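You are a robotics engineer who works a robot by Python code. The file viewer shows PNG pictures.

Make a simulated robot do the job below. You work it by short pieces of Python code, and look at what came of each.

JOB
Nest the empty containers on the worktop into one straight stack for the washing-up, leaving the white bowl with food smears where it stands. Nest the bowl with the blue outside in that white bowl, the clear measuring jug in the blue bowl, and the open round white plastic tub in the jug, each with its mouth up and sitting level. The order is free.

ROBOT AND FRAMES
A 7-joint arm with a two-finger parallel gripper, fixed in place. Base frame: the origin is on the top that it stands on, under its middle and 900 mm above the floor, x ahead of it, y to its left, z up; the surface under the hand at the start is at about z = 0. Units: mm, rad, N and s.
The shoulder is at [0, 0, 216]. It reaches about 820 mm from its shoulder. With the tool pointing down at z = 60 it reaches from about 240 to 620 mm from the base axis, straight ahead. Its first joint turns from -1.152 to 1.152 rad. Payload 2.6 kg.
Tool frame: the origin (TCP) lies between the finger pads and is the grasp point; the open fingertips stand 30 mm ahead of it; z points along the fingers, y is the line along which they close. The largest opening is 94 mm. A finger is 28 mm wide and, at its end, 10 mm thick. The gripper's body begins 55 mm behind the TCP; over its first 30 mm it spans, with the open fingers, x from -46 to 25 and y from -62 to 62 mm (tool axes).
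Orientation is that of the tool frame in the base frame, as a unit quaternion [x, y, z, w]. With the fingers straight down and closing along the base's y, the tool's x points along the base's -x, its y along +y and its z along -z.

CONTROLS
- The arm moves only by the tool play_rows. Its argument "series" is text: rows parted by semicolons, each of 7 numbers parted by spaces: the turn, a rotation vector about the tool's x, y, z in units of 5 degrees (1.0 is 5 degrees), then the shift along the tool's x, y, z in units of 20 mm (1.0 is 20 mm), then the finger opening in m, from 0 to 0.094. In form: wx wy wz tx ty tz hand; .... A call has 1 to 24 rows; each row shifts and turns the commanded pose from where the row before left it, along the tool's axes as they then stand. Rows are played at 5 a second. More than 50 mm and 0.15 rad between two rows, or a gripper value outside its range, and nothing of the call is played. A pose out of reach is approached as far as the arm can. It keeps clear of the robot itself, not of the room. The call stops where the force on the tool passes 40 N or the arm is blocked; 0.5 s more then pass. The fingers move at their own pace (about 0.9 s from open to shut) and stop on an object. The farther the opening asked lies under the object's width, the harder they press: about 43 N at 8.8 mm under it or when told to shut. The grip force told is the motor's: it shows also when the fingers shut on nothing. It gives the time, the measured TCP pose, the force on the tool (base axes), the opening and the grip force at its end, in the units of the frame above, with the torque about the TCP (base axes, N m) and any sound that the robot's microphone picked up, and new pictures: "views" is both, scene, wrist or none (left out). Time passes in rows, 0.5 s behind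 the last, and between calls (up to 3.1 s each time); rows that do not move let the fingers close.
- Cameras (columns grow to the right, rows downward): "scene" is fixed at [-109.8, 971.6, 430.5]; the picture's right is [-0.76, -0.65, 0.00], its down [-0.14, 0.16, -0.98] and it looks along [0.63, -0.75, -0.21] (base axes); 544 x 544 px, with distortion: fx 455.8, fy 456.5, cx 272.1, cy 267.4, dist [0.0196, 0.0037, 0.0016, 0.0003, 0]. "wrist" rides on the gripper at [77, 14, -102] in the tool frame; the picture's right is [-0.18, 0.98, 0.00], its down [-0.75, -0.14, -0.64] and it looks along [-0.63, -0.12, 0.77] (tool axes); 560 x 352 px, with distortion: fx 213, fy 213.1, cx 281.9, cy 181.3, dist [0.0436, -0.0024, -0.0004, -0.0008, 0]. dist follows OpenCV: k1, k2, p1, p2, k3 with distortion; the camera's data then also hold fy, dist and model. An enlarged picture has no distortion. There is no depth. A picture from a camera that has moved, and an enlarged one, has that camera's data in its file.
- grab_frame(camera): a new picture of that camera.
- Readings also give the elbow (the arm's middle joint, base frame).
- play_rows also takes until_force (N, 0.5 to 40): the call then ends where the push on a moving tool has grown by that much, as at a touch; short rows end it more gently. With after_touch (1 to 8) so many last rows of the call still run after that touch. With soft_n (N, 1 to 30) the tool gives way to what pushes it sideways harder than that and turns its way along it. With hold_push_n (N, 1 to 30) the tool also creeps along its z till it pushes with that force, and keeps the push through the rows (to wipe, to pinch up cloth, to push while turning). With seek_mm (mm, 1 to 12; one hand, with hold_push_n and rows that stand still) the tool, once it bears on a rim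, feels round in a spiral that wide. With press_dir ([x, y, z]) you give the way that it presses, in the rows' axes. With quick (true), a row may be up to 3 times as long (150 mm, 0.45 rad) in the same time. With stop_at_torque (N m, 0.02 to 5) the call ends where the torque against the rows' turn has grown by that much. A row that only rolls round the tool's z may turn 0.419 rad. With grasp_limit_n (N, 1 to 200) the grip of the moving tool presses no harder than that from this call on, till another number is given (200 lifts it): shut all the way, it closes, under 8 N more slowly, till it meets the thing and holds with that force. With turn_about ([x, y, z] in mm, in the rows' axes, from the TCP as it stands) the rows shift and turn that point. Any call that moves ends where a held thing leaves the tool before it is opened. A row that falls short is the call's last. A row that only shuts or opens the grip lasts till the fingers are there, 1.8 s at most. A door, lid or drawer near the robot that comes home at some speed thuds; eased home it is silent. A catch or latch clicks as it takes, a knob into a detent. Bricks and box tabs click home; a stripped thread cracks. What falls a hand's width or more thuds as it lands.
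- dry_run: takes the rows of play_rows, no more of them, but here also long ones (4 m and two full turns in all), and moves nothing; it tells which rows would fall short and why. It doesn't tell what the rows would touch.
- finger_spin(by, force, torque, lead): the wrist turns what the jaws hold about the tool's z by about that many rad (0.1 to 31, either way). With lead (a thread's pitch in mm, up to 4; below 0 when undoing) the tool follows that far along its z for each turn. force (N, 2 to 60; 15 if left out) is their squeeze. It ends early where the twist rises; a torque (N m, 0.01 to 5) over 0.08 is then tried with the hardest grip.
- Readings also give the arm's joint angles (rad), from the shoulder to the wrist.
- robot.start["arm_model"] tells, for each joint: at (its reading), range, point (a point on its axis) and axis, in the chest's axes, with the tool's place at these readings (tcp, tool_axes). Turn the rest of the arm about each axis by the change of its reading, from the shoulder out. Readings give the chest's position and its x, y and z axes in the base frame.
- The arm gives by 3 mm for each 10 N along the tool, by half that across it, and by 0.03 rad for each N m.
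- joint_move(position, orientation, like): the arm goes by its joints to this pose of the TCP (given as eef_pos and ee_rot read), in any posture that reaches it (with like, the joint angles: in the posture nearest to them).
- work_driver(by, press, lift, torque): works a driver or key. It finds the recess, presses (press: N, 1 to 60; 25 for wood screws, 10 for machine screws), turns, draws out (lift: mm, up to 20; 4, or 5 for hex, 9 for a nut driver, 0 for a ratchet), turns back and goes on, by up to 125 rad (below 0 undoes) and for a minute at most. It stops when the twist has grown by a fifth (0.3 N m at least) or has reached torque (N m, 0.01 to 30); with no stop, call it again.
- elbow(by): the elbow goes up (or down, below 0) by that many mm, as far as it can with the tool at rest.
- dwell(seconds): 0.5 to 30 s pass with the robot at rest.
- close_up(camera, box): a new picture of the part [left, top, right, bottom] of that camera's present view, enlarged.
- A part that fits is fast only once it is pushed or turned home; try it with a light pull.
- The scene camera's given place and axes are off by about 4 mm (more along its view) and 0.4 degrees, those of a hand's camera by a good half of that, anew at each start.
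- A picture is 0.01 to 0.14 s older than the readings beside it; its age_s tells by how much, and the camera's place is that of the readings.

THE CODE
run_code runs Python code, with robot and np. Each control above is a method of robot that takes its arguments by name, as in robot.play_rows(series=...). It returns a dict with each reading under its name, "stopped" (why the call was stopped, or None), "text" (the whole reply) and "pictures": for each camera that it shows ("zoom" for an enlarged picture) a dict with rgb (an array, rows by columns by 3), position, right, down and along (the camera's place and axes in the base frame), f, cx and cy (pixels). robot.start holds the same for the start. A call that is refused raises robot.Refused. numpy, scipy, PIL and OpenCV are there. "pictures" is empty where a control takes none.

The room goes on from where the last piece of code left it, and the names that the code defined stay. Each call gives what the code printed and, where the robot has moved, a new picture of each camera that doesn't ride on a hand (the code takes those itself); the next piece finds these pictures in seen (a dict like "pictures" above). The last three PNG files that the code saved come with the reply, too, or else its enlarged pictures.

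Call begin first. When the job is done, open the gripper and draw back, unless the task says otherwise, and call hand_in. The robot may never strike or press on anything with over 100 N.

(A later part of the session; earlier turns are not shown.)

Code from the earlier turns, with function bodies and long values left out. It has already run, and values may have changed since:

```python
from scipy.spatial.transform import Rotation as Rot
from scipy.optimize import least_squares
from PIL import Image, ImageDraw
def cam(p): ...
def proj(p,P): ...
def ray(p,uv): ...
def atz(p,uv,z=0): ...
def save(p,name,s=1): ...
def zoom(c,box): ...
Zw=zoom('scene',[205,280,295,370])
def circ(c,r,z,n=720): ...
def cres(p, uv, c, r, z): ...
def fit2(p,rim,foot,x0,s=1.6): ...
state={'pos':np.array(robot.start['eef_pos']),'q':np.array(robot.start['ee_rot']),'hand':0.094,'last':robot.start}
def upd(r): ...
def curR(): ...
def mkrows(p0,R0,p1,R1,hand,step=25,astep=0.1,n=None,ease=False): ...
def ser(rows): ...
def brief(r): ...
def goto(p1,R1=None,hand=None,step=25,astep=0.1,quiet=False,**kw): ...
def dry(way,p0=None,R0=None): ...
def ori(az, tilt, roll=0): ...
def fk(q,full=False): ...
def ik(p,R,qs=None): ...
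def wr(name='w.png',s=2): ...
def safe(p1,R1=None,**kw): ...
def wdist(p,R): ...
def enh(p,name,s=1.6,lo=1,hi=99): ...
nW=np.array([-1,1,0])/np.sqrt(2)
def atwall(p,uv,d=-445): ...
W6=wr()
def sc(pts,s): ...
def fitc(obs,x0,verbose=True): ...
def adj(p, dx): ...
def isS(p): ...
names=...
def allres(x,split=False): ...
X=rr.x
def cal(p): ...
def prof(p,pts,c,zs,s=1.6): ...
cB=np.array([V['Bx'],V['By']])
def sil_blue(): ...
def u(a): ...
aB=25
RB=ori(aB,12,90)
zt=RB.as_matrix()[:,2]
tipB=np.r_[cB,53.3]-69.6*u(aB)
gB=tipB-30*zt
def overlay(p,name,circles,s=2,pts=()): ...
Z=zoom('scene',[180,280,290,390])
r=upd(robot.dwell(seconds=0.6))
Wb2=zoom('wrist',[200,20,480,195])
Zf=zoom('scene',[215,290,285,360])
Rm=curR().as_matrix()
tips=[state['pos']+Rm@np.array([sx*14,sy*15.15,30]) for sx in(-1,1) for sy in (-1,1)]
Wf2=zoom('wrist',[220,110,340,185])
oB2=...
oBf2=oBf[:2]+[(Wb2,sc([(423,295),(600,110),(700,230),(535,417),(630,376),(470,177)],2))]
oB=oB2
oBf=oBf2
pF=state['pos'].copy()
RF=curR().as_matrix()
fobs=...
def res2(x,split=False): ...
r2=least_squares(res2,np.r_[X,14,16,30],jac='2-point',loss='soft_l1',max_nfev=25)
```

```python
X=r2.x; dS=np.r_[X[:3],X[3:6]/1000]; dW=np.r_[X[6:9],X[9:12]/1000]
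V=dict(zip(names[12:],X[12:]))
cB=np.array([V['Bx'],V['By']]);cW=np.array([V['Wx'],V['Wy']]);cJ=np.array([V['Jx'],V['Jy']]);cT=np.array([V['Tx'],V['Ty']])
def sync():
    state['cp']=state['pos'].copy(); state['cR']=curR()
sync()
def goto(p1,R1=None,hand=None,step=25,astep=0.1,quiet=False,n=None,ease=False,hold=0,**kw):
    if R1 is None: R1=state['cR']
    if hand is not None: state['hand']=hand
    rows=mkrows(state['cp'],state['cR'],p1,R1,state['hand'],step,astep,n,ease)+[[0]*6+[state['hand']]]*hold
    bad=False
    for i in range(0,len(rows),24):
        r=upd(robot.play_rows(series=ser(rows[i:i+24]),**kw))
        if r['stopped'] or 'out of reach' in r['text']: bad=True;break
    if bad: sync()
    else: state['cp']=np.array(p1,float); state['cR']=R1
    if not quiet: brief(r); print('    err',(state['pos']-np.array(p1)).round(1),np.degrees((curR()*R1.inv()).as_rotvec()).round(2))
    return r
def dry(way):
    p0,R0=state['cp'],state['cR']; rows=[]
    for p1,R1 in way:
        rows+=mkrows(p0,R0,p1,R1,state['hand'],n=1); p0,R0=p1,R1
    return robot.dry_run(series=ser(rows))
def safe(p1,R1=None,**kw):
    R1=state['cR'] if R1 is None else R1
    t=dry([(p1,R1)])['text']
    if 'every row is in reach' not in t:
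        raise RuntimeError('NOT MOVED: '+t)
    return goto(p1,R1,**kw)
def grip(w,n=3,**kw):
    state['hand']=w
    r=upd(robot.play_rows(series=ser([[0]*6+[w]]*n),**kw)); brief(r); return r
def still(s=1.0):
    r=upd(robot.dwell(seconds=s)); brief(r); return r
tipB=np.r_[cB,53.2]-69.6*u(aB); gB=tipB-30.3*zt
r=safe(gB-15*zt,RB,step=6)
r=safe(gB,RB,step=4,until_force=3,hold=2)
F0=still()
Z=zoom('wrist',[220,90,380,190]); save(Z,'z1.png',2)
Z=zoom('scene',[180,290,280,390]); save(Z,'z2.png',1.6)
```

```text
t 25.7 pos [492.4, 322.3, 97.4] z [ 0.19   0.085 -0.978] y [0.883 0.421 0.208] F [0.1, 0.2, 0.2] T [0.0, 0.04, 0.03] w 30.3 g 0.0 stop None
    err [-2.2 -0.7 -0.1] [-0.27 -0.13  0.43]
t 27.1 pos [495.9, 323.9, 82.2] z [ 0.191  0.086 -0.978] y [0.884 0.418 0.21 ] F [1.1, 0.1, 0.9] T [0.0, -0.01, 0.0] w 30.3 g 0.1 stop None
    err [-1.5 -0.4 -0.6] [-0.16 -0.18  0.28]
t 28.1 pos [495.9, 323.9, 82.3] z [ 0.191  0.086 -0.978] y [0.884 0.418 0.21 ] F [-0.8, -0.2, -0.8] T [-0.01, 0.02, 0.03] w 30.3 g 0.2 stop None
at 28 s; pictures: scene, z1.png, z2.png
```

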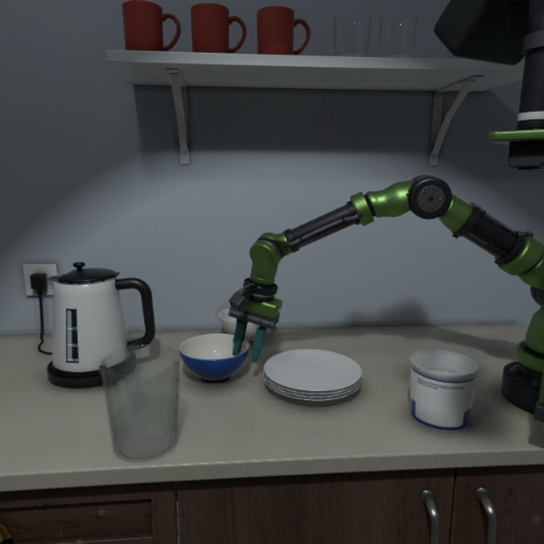

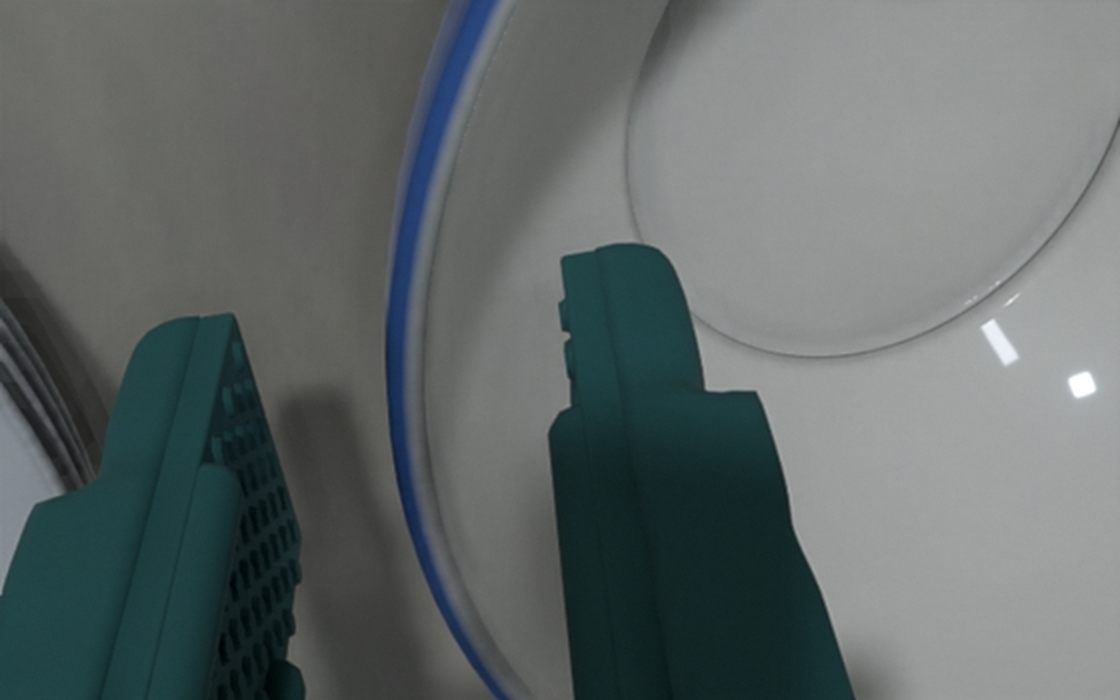

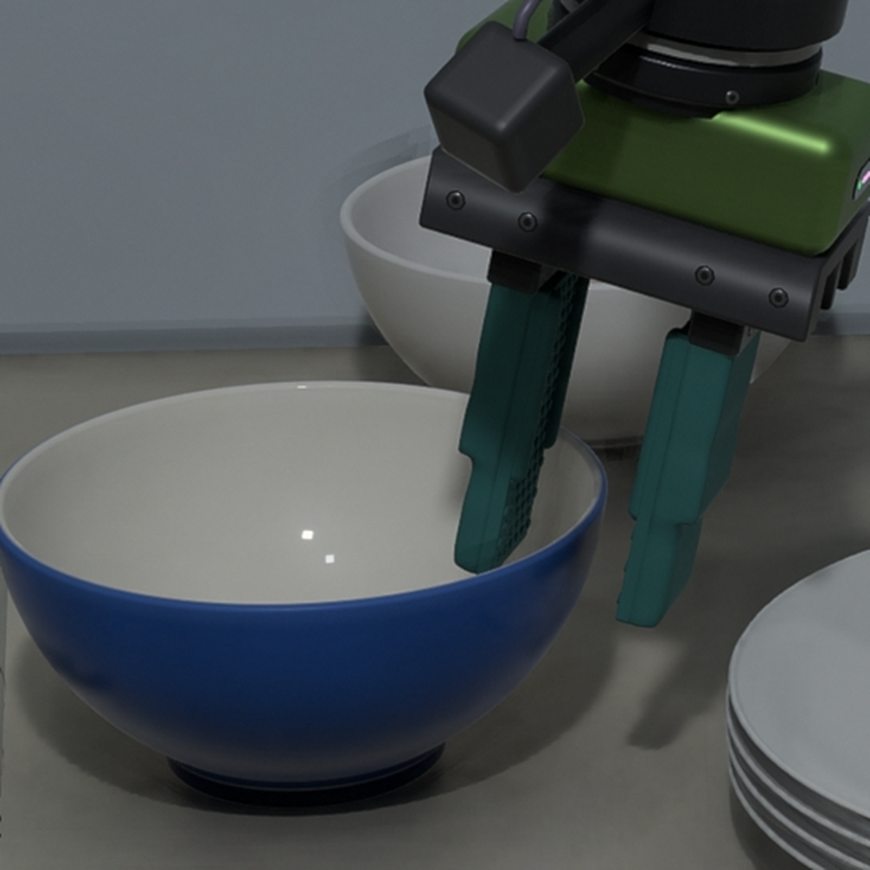

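```python
r=safe(gB+np.array([1.0,0.3,0.3]),RB,hand=0.014,n=3)
r=grip(0.0,3,grasp_limit_n=40)
r=still()
gB0=state['pos'].copy(); RB0=curR()
r=safe(state['cp']+[0,0,18],step=3,hold=1)
r=still()
Zs=zoom('scene',[170,290,270,390]); 
overlay(Zs,'z2.png',[(cB+(state['pos']-gB0)[:2],72.8,67.9+(state['pos']-gB0)[2])],1.6)
Z=wr(None); overlay(Z,'z1.png',[(cB+(state['pos']-gB0)[:2],72.8,67.9+(state['pos']-gB0)[2])],2)
```

```text
t 29.4 pos [497.2, 323.4, 83.7] z [ 0.192  0.083 -0.978] y [0.886 0.413 0.209] F [-0.1, 0.6, -0.4] T [-0.02, 0.01, 0.03] w 14.5 g 0.0 stop None
    err [-1.2 -1.2  0.6] [-0.28 -0.19 -0.08]
t 30.6 pos [498.7, 325.1, 86.5] z [ 0.211  0.089 -0.973] y [0.884 0.407 0.229] F [1.1, 0.1, 4.0] T [0.22, -0.54, -0.06] w 5.4 g 42.4 stop None
t 31.6 pos [498.7, 325.1, 86.6] z [ 0.213  0.09  -0.973] y [0.884 0.407 0.231] F [2.0, -0.2, 2.9] T [0.24, -0.55, -0.09] w 5.4 g 43.0 stop None
t 33.4 pos [498.8, 323.4, 100.6] z [ 0.186  0.08  -0.979] y [0.889 0.411 0.202] F [-0.9, -0.4, -3.6] T [-0.09, 0.21, -0.03] w 5.6 g 42.8 stop None
    err [ 0.4 -1.2 -0.5] [-0.43  0.19 -0.24]
t 34.4 pos [497.6, 323.9, 100.5] z [ 0.191  0.088 -0.978] y [0.888 0.41  0.21 ] F [-0.3, -0.3, -2.9] T [-0.12, 0.2, -0.02] w 5.6 g 42.5 stop None
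at 34 s; pictures: scene, z2.png, z1.png
```

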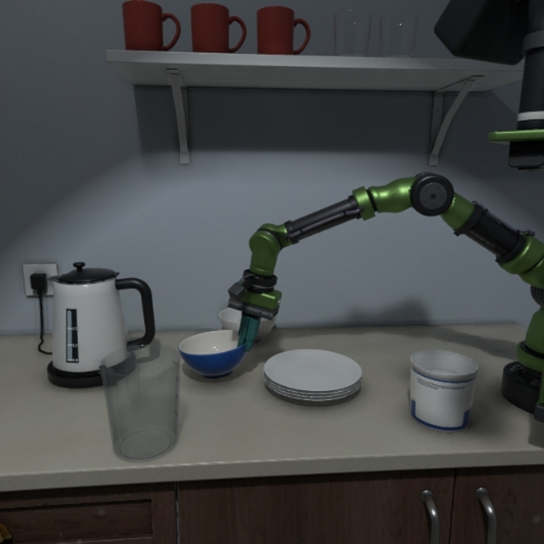

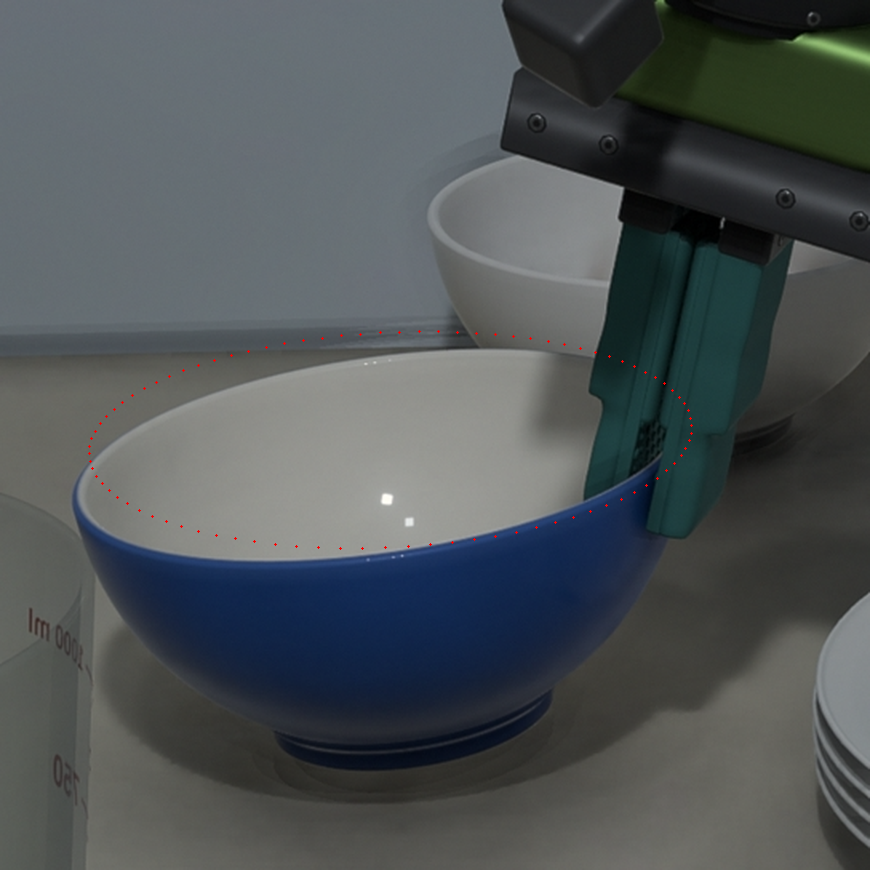

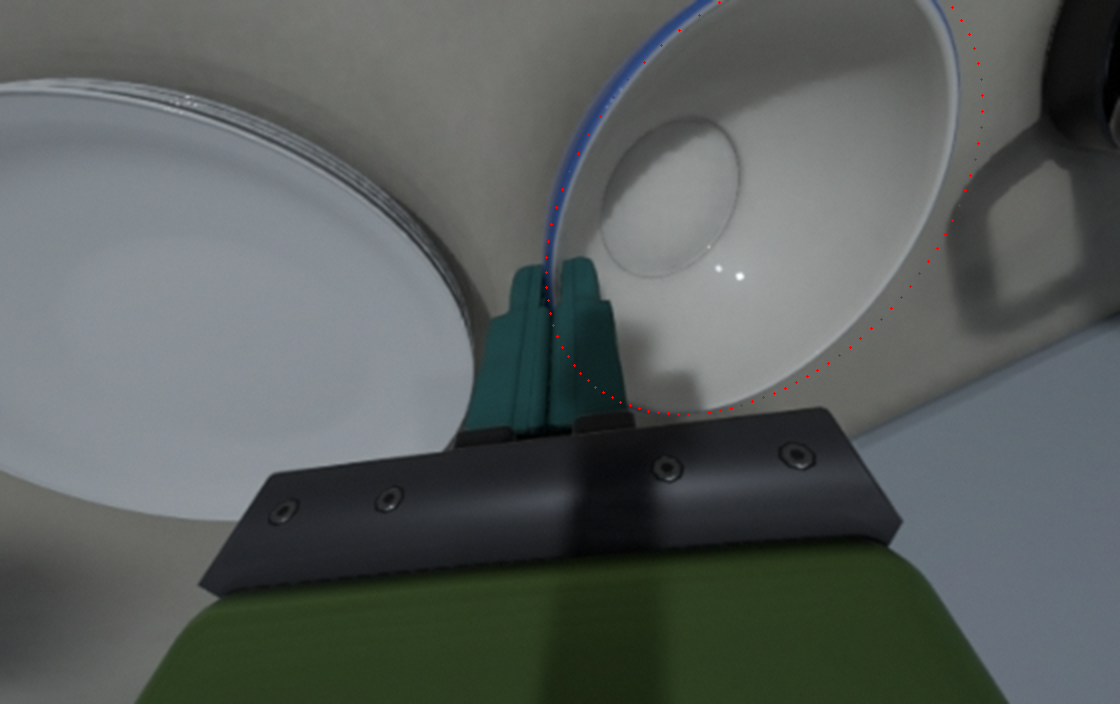

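```python
def circ3(c,r,tx,ty,n=1440):
    P=circ([0,0],r,0,n); return Rot.from_rotvec([tx,ty,0]).apply(P)+c
def cres3(p,uv,P):
    q=proj(p,P); d=np.linalg.norm(uv[:,None]-q[None],axis=2); i=d.argmin(1)
    t=q[(i+1)%len(q)]-q[i-1]; t/=np.linalg.norm(t,axis=1,keepdims=True); e=uv-q[i]
    return (e[:,0]*t[:,1]-e[:,1]*t[:,0])*np.linalg.norm(P[i]-p['position'],axis=1)/p['f']
def fit3(obs,c0,r,freeR=False):
    def f(x):
        P=circ3(x[:3],x[5],x[3]/100,x[4]/100)
        return np.concatenate([cres3(cal(p),uv,P) for p,uv in obs]+[[(x[5]-r)*(0.01 if freeR else 10)]])
    o=least_squares(f,np.r_[c0,0.1,0.1,r],loss='soft_l1',f_scale=0.7)
    x=o.x; n=Rot.from_rotvec([x[3]/100,x[4]/100,0]).apply([0,0,1])
    print('centre',x[:3].round(1),'R',x[5].round(1),'normal',n.round(3),'tilt',np.degrees(np.arccos(n[2])).round(2),'rms',np.sqrt((o.fun**2).mean()).round(2))
    return x[:3],n
c,n=fit3([(Zs,sc([(81,497),(130,432),(250,383),(380,360),(500,352),(580,358),(130,546),(250,559),(385,552),(500,528),(600,496),(650,467)],1.6)),
          (Z,sc([(553,250),(572,180),(620,92),(712,3),(955,100),(936,5),(930,200),(860,310),(780,383),(700,410)],2))],[566,356,75],72.8)
cB_t=curR().inv().apply(c-state['pos']); nB_t=curR().inv().apply(n); print(cB_t,nB_t)
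```

```text
centre [566.1 357.   77.8] R 72.8 normal [0.092 0.04  0.995] tilt 5.79 rms 0.83
[ 1.3219204  69.63121368 38.15579301] [-0.0024801   0.30759306 -0.95151477]
at 34 s; pictures: none, as the robot has not moved
```

```python
def level(R,n_t):
    n=R.apply(n_t); ax=np.cross(n,[0,0,1]); s=np.linalg.norm(ax)
    return Rot.from_rotvec(ax/s*np.arcsin(s))*R if s>1e-9 else R
def heldpose(c,R,c_t): return np.array(c,float)-R.apply(c_t)
R1=level(ori(25,18,90),nB_t); R2=level(ori(5,18,90),nB_t)
p1=heldpose([566,356,165],R1,cB_t); p2=heldpose(np.r_[cW,165]+20*nW,R2,cB_t)
print(p1,p2,wdist(p1,R1),wdist(p2,R2)); print(dry([(p1,R1),(p2,R2)])['text'])
r=safe(p1,R1,n=10,ease=True)
r=safe(p2,R2,n=20,ease=True)
r=still()
Z=wr(None)
cnow=state['pos']+curR().apply(cB_t); print(cnow)
overlay(Z,'z1.png',[(cnow[:2],72.8,cnow[2]),(cW,74,65.4)],2)
Zs=zoom('scene',[195,245,295,345]); overlay(Zs,'z2.png',[(cnow[:2],72.8,cnow[2]),(cW,74,65.4)],1.6)
```

```text
[495.85852629 321.87450096 179.89100111] [578.37749737 149.33528299 179.89100111] 552.5 558.4
every row is in reach
t 36.9 pos [493.6, 320.4, 177.6] z [ 0.275  0.127 -0.953] y [0.864 0.402 0.303] F [0.4, 0.6, 0.0] T [-0.03, -0.02, 0.02] w 0.0 g 30.2 stop stopped in row 10: the held thing left the tool; the commanded pose is now the measured one
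    err [-2.3 -1.5 -2.3] [-0.05  0.27 -0.04]
t 41.1 pos [578.9, 149.5, 177.7] z [ 0.302  0.026 -0.953] y [0.949 0.087 0.303] F [-0.1, 0.1, 0.1] T [0.0, -0.01, -0.01] w 0.0 g 30.6 stop None
    err [ 0.5  0.2 -2.2] [0.04 0.25 0.24]
t 42.1 pos [578.9, 149.4, 177.7] z [ 0.302  0.026 -0.953] y [0.949 0.087 0.303] F [0.9, -0.3, 0.0] T [0.02, -0.02, 0.0] w 0.0 g 30.0 stop None
[656.38276368 157.81054654 162.47495576]
at 42 s; pictures: scene, z1.png, z2.png
```

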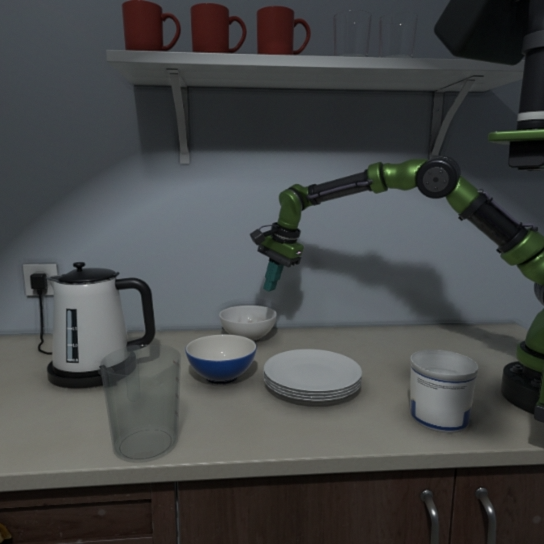

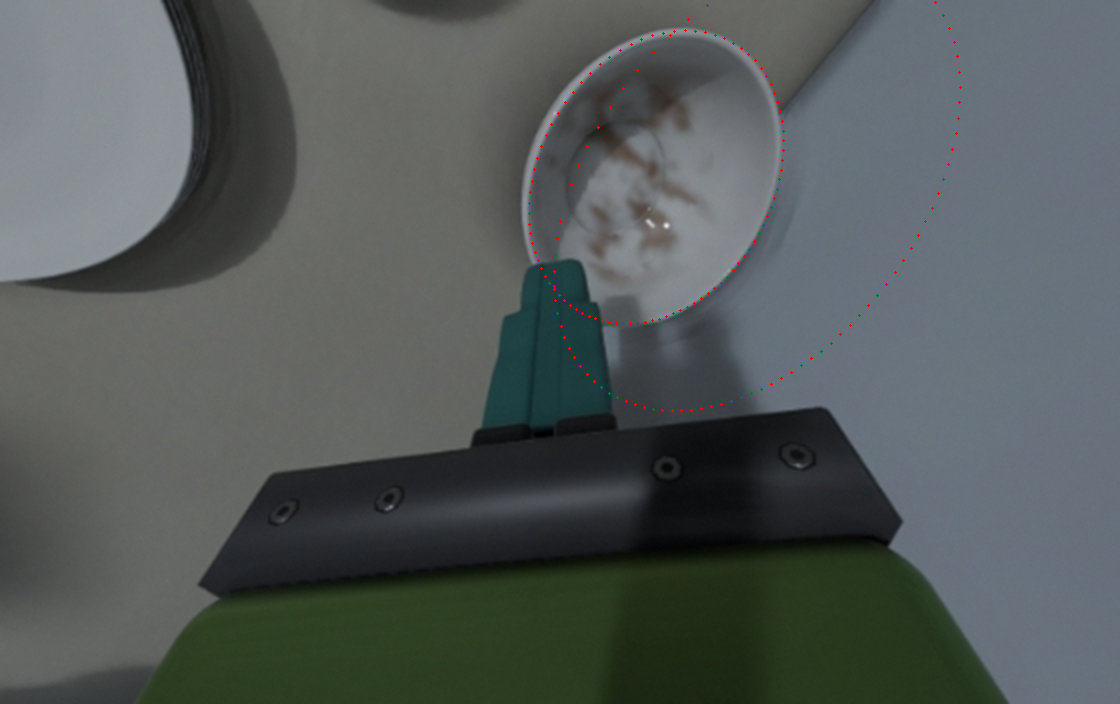

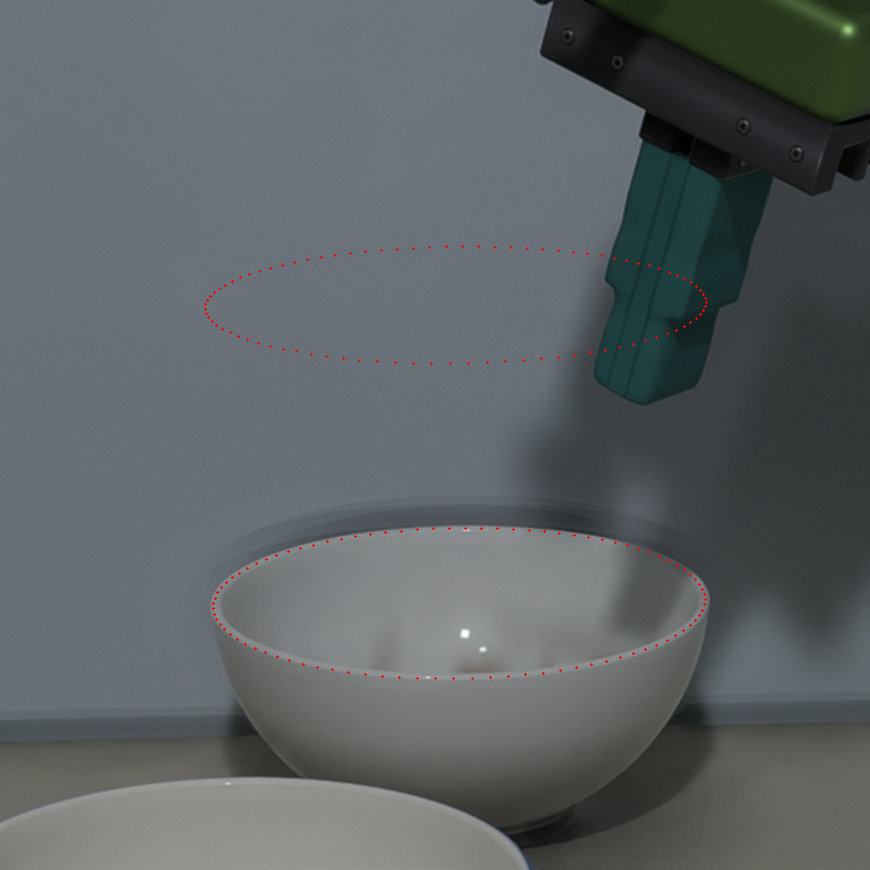

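```python
Ww2=zoom('wrist',[230,5,430,170]); save(Ww2,'z3.png',2)
sync()
r=grip(0.035,3,grasp_limit_n=200)
R=ori(25,18,90)
r=safe([480,312,135],R,n=12,ease=True)
r=still(0.6)
Wb3=zoom('wrist',[200,10,480,185]); save(Wb3,'z1.png',2)
Zb3=zoom('scene',[176,310,266,400]); save(Zb3,'z2.png',1.6)
```

```text
t 43.3 pos [578.8, 149.5, 177.7] z [ 0.304  0.024 -0.952] y [0.949 0.079 0.305] F [0.6, 0.7, 1.0] T [0.0, 0.02, -0.01] w 35.1 g 0.0 stop None
t 46.1 pos [481.6, 313.0, 133.3] z [ 0.285  0.122 -0.951] y [0.864 0.398 0.31 ] F [0.3, -1.0, 0.5] T [0.02, 0.02, 0.0] w 35.1 g 0.1 stop None
    err [ 1.6  1.  -1.7] [-0.37 -0.24 -0.42]
t 46.7 pos [481.7, 312.8, 133.5] z [ 0.283  0.123 -0.951] y [0.864 0.397 0.309] F [-0.1, 0.1, -0.1] T [-0.04, -0.01, 0.0] w 35.1 g 0.1 stop None
at 47 s; pictures: scene, z3.png, z1.png, z2.png
```

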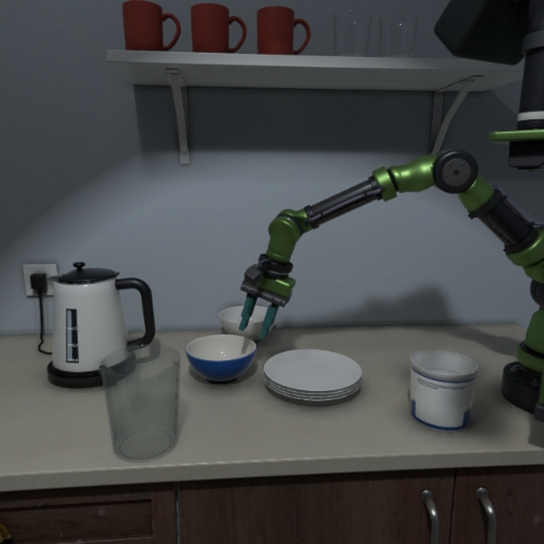

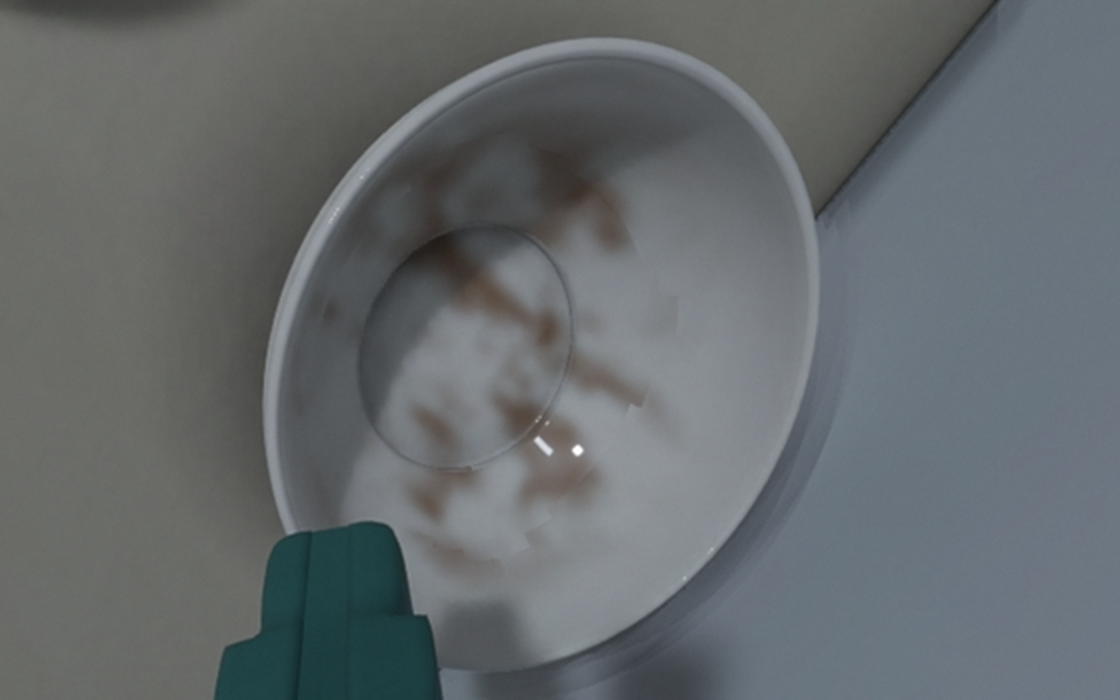

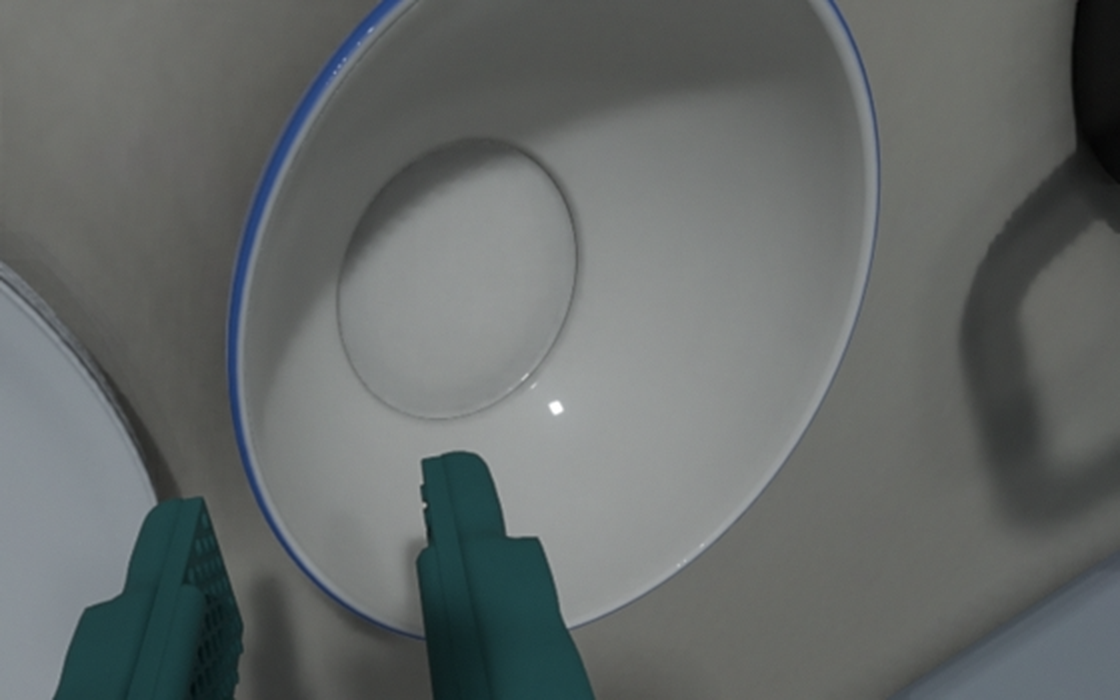

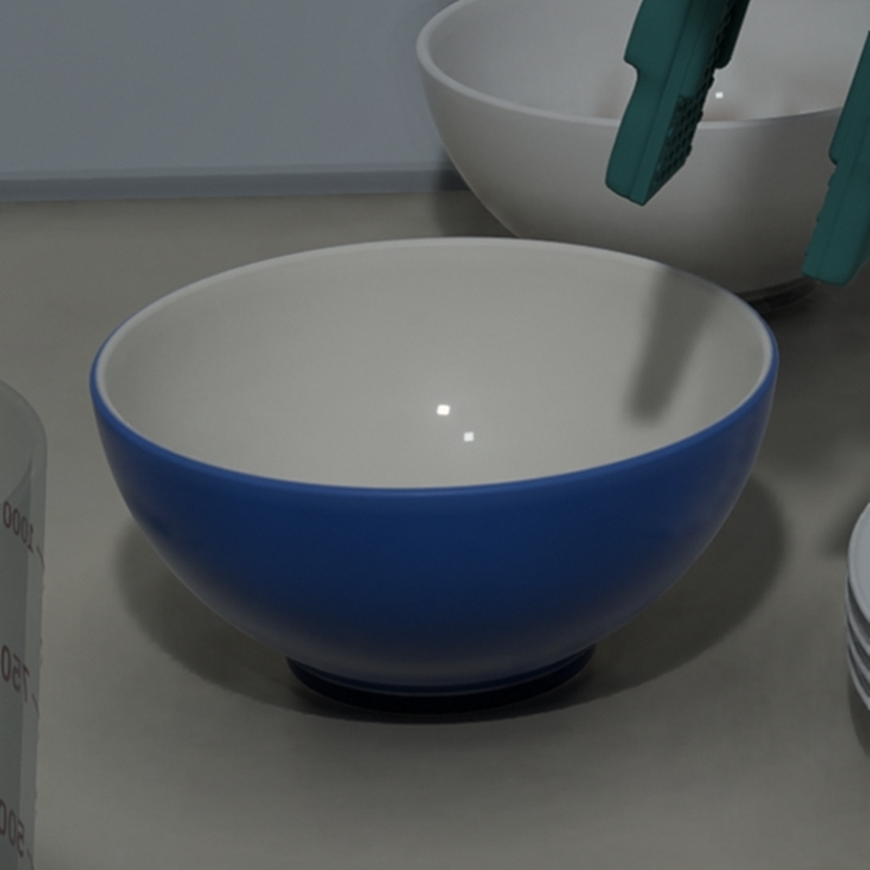

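```python
c,n=fit3([(Zb3,sc([(97,380),(150,311),(300,255),(460,239),(600,252),(720,292),(772,355),(700,434),(560,476),(420,489),(280,481),(150,440)],1.6)),
          (Wb3,sc([(240,350),(257,225),(320,95),(403,3),(270,510),(330,591),(580,623),(700,545),(800,425),(860,285),(875,160),(829,5)],2))],[552,350,68],72.8)
cB=c[:2]
c,n=fit3([(Zw,sc([(143,335),(420,250),(685,328),(420,414),(200,389),(600,390),(250,270),(600,269)],1.6)),
          (Ww2,sc([(273,400),(295,285),(362,178),(470,85),(600,46),(720,82),(795,190),(813,290),(785,430),(712,550),(600,640),(500,669),(292,520)],2))],[670,143,65],74,True)
cW2=c.copy()
sync()
aB=25; RB=ori(aB,19,90); zt=RB.as_matrix()[:,2]
rimP=np.r_[cB,69]-73.3*u(aB)
gB=rimP+(27-30.3)*zt
r=safe(gB-40*zt,RB,step=6)
r=safe(gB,RB,step=4,until_force=3,hold=2)
Z=zoom('wrist',[220,90,380,190]); save(Z,'z1.png',2)
```

```text
centre [552.9 348.7  67. ] R 72.8 normal [-0.004 -0.007  1.   ] tilt 0.43 rms 0.52
centre [667.8 143.6  65.9] R 73.3 normal [0.014 0.01  1.   ] tilt 1.02 rms 0.73
t 48.1 pos [472.4, 311.7, 110.3] z [ 0.289  0.146 -0.946] y [0.858 0.398 0.324] F [-0.2, -1.0, 0.5] T [0.0, -0.01, 0.02] w 35.1 g 0.0 stop None
    err [-1.3 -0.1  0.4] [0.45 0.34 0.1 ]
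t 50.9 pos [484.7, 317.1, 74.3] z [ 0.291  0.142 -0.946] y [0.858 0.399 0.324] F [0.6, 0.0, -0.1] T [-0.01, 0.01, -0.01] w 35.1 g 0.0 stop None
    err [-0.8 -0.2  2.2] [0.24 0.21 0.05]
at 51 s; pictures: scene, z1.png
```

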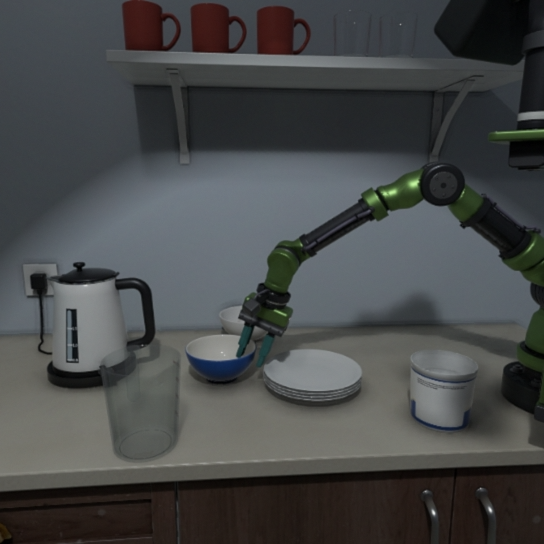

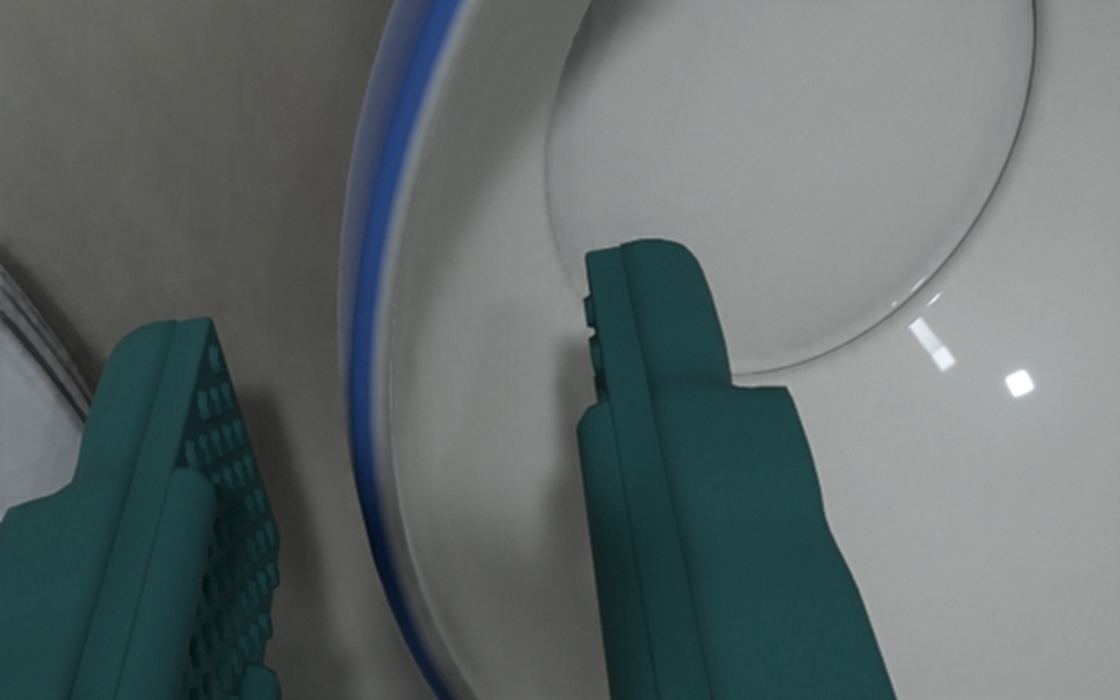

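```python
yt=RB.as_matrix()[:,1]
r=safe(gB-0.7*yt+[0,0,-1.5],RB,hand=0.016,n=3)
r=grip(0.0,4)
r=still()
Za=zoom('wrist',[250,10,490,160])
r=safe(state['cp']+[0,0,12],step=2,hold=1)
Zb_=zoom('wrist',[250,10,490,160])
r=still(4)
Zc=zoom('wrist',[250,10,490,160])
r=still(4)
Zd=zoom('wrist',[250,10,490,160])
def blue(p):
    a=p['rgb'].astype(int); return (a[...,2]-a[...,0]>25)&(a[...,2]-a[...,1]>12)
im=np.vstack([np.hstack([Za['rgb'],Zb_['rgb']]),np.hstack([Zc['rgb'],Zd['rgb']])]); save(im,'z1.png')
g=lambda p:p['rgb'].mean(2)
save(np.clip(np.stack([g(Zb_),g(Zc),g(Zd)],2)*1.5,0,255).astype(np.uint8),'z2.png',2)
Zs=zoom('scene',[172,295,272,395]); save(Zs,'z3.png',1.6)
```

```text
t 52.1 pos [485.3, 317.5, 73.2] z [ 0.291  0.142 -0.946] y [0.858 0.399 0.324] F [-0.2, -0.7, 0.1] T [0.0, 0.0, -0.02] w 16.2 g 0.0 stop None
    err [0.4 0.5 2.8] [0.24 0.21 0.05]
t 53.5 pos [485.0, 317.4, 72.9] z [ 0.286  0.141 -0.948] y [0.859 0.4   0.319] F [-0.6, -0.4, -0.5] T [-0.08, 0.2, 0.0] w 12.0 g 42.9 stop None
t 54.5 pos [485.1, 317.4, 72.8] z [ 0.286  0.141 -0.948] y [0.859 0.4   0.319] F [-1.3, -0.6, 0.5] T [-0.13, 0.18, 0.04] w 12.0 g 43.7 stop None
t 56.1 pos [484.3, 318.1, 83.9] z [ 0.296  0.141 -0.945] y [0.856 0.399 0.328] F [-0.7, 0.0, -3.3] T [-0.14, 0.24, -0.01] w 12.0 g 42.9 stop None
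    err [-0.6  1.1  1.5] [ 0.21 -0.04  0.03]
t 60.1 pos [484.3, 318.3, 84.0] z [ 0.296  0.141 -0.945] y [0.856 0.399 0.328] F [-0.3, -0.1, -3.5] T [-0.11, 0.24, -0.02] w 12.0 g 43.0 stop None
t 64.1 pos [484.3, 318.3, 84.0] z [ 0.296  0.141 -0.945] y [0.856 0.399 0.328] F [0.1, 0.3, -3.4] T [-0.13, 0.2, 0.01] w 12.0 g 42.9 stop None
at 64 s; pictures: scene, z1.png, z2.png, z3.png
```

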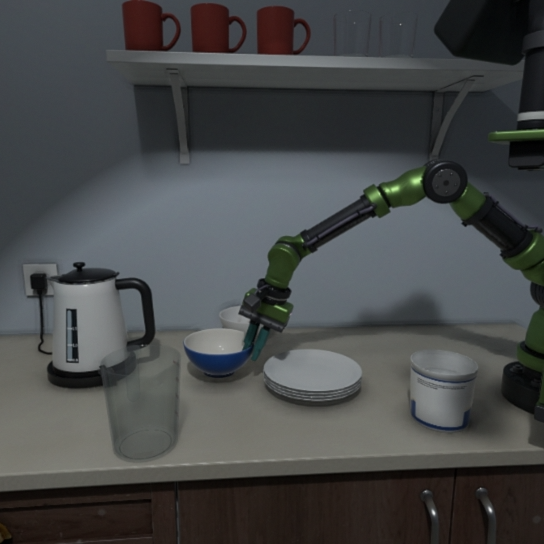

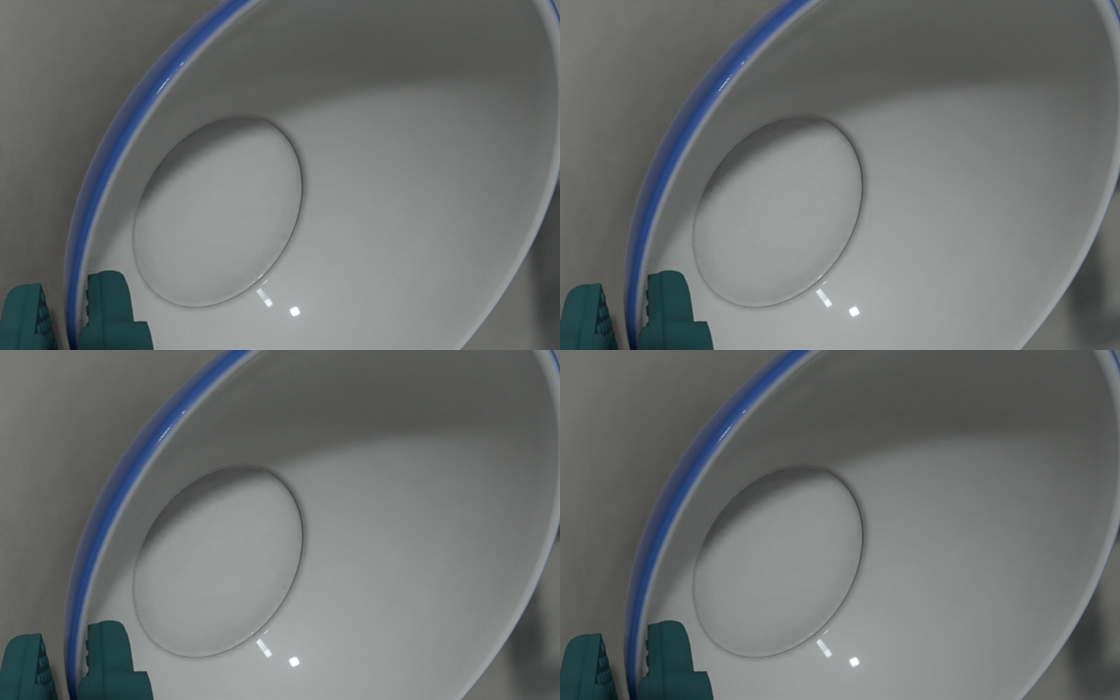

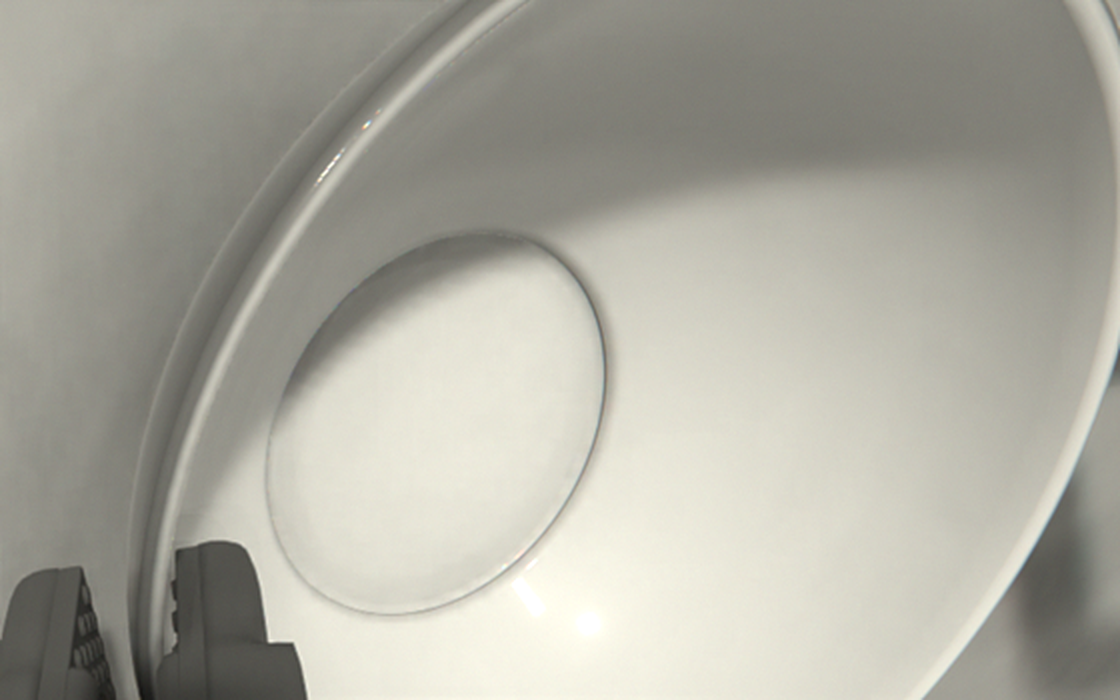

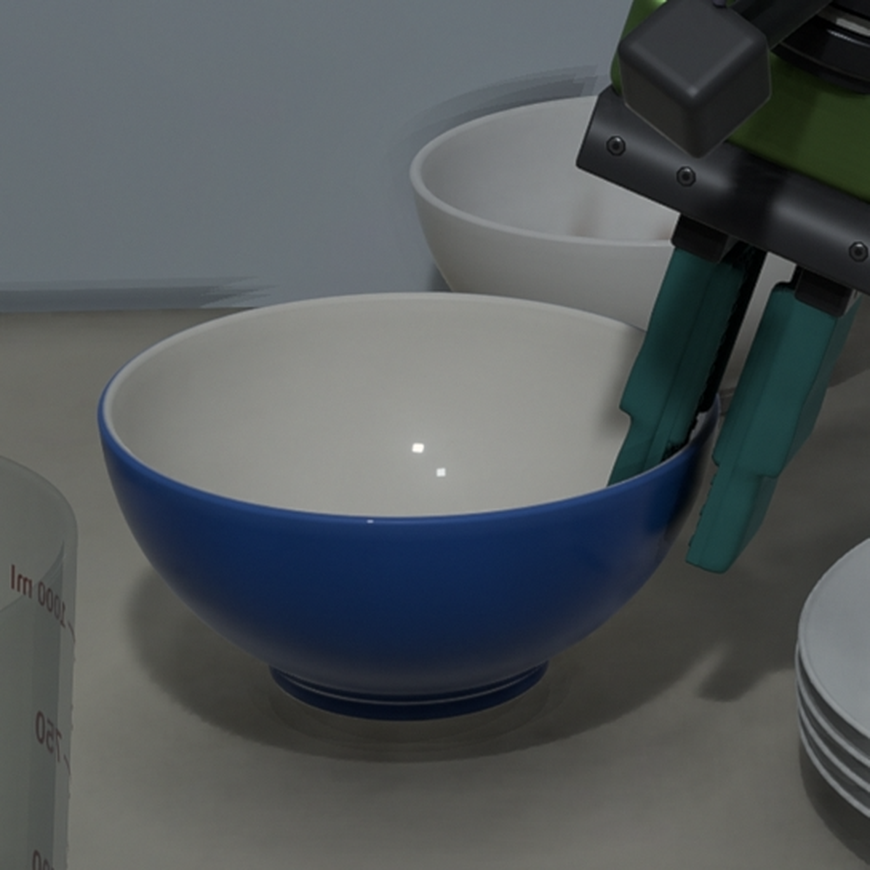

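```python
c,n=fit3([(Zs,sc([(104,412),(150,353),(280,308),(410,294),(540,304),(630,329),(150,470),(260,505),(380,517),(500,510),(600,491),(680,452)],1.6)),
          (Zd,sc([(150,640),(172,480),(235,320),(335,180),(420,80),(515,3),(1090,5),(1112,370),(1060,490),(990,610),(930,695)],2))],[553,349,80],72.8)
cB_t=curR().inv().apply(c-state['pos']); nB_t=curR().inv().apply(n); print(cB_t,nB_t)
Zref=Zd
def held_check(name='z2.png',ref=None,box=[250,10,490,160]):
    Zn=zoom('wrist',box); a=g(ref if ref is not None else Zref); b=g(Zn); b=b*a.mean()/b.mean()
    save(np.clip(np.stack([a,b,b],2)*1.5,0,255).astype(np.uint8),name,2)
R1=level(state['cR'],nB_t)
p1=heldpose([553,349,110],R1,cB_t)
r=safe(p1,R1,n=12,ease=True)
assert not r['stopped']
r=still(1.5)
held_check()
```

```text
centre [556.3 351.4  80.5] R 72.8 normal [-0.031 -0.015  0.999] tilt 1.97 rms 0.49
[-0.48503281 73.73874503 29.25914864] [ 0.00241513  0.29505462 -0.95547733]
t 66.7 pos [480.6, 317.0, 117.9] z [ 0.268  0.13  -0.955] y [0.865 0.403 0.297] F [-0.3, 0.4, -2.7] T [-0.13, 0.23, 0.05] w 11.9 g 43.0 stop None
    err [-0.5  1.   1.7] [ 0.15 -0.08  0.07]
t 68.2 pos [480.5, 317.1, 117.6] z [ 0.268  0.13  -0.955] y [0.865 0.403 0.297] F [-0.4, 0.2, -3.3] T [-0.12, 0.23, -0.01] w 11.9 g 43.1 stop None
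at 68 s; pictures: scene, z2.png
```

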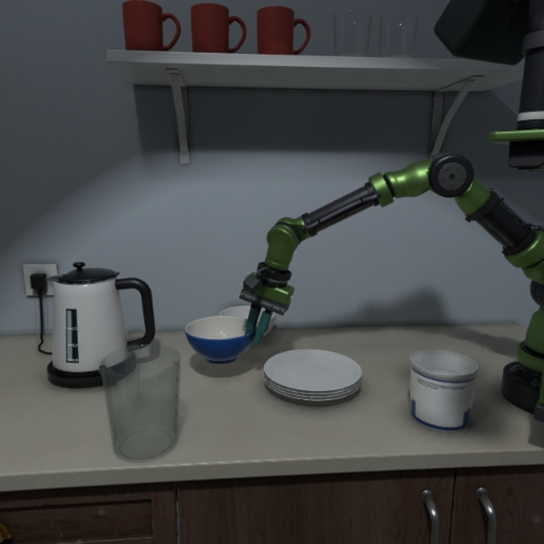

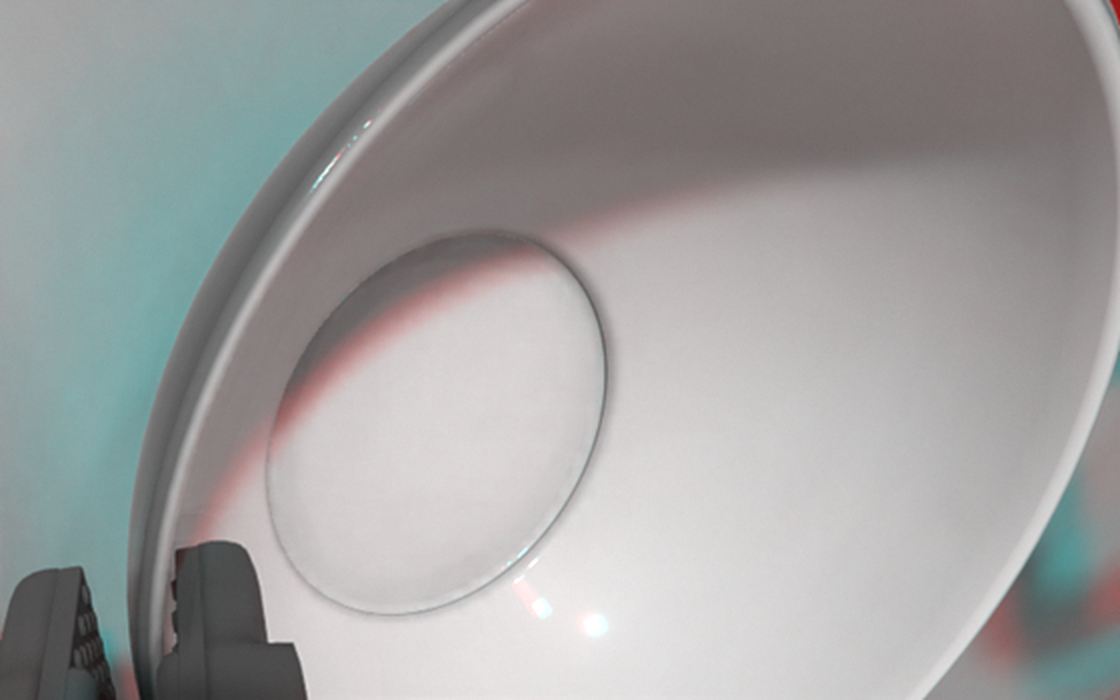

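```python
cW=np.array([669.0,143.4])
R2=level(ori(5,17.2,90),nB_t)
Rm=level(ori(20,17.2,90),nB_t)
p1=heldpose([578,305,150],Rm,cB_t); p2=heldpose(np.r_[cW,150]+15*nW,R2,cB_t)
print(dry([(p1,Rm),(p2,R2)])['text'])
r=safe(p1,Rm,n=14,ease=True); assert not r['stopped']
r=safe(p2,R2,n=24,ease=True); assert not r['stopped']
r=still()
held_check('z3.png')
Z=wr(None)
cnow=state['pos']+curR().apply(cB_t); print(cnow)
overlay(Z,'z1.png',[(cnow[:2],72.8,cnow[2]),(cW,74,65.4)],2)
Zs=zoom('scene',[200,255,300,355]); overlay(Zs,'z2.png',[(cnow[:2],72.8,cnow[2]),(cW,74,65.4)],1.6)
```

```text
every row is in reach
t 71.3 pos [502.4, 279.3, 158.3] z [ 0.278  0.108 -0.955] y [0.896 0.33  0.298] F [-1.2, 0.5, -3.4] T [-0.07, 0.22, 0.0] w 11.9 g 42.9 stop None
    err [-1.1  0.9  2.1] [ 0.2  -0.1   0.32]
t 76.2 pos [580.2, 148.4, 158.1] z [ 0.297  0.032 -0.954] y [0.95  0.087 0.298] F [0.4, 0.9, -4.0] T [-0.03, 0.27, -0.01] w 11.9 g 43.1 stop None
    err [0.6 0.8 1.9] [ 0.14 -0.19  0.29]
t 77.2 pos [580.2, 148.2, 158.1] z [ 0.297  0.032 -0.954] y [0.95  0.087 0.298] F [-0.2, -0.5, -2.8] T [-0.03, 0.22, -0.02] w 11.9 g 42.6 stop None
[659.01567618 155.03649764 152.17656824]
at 77 s; pictures: scene, z3.png, z1.png, z2.png
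```

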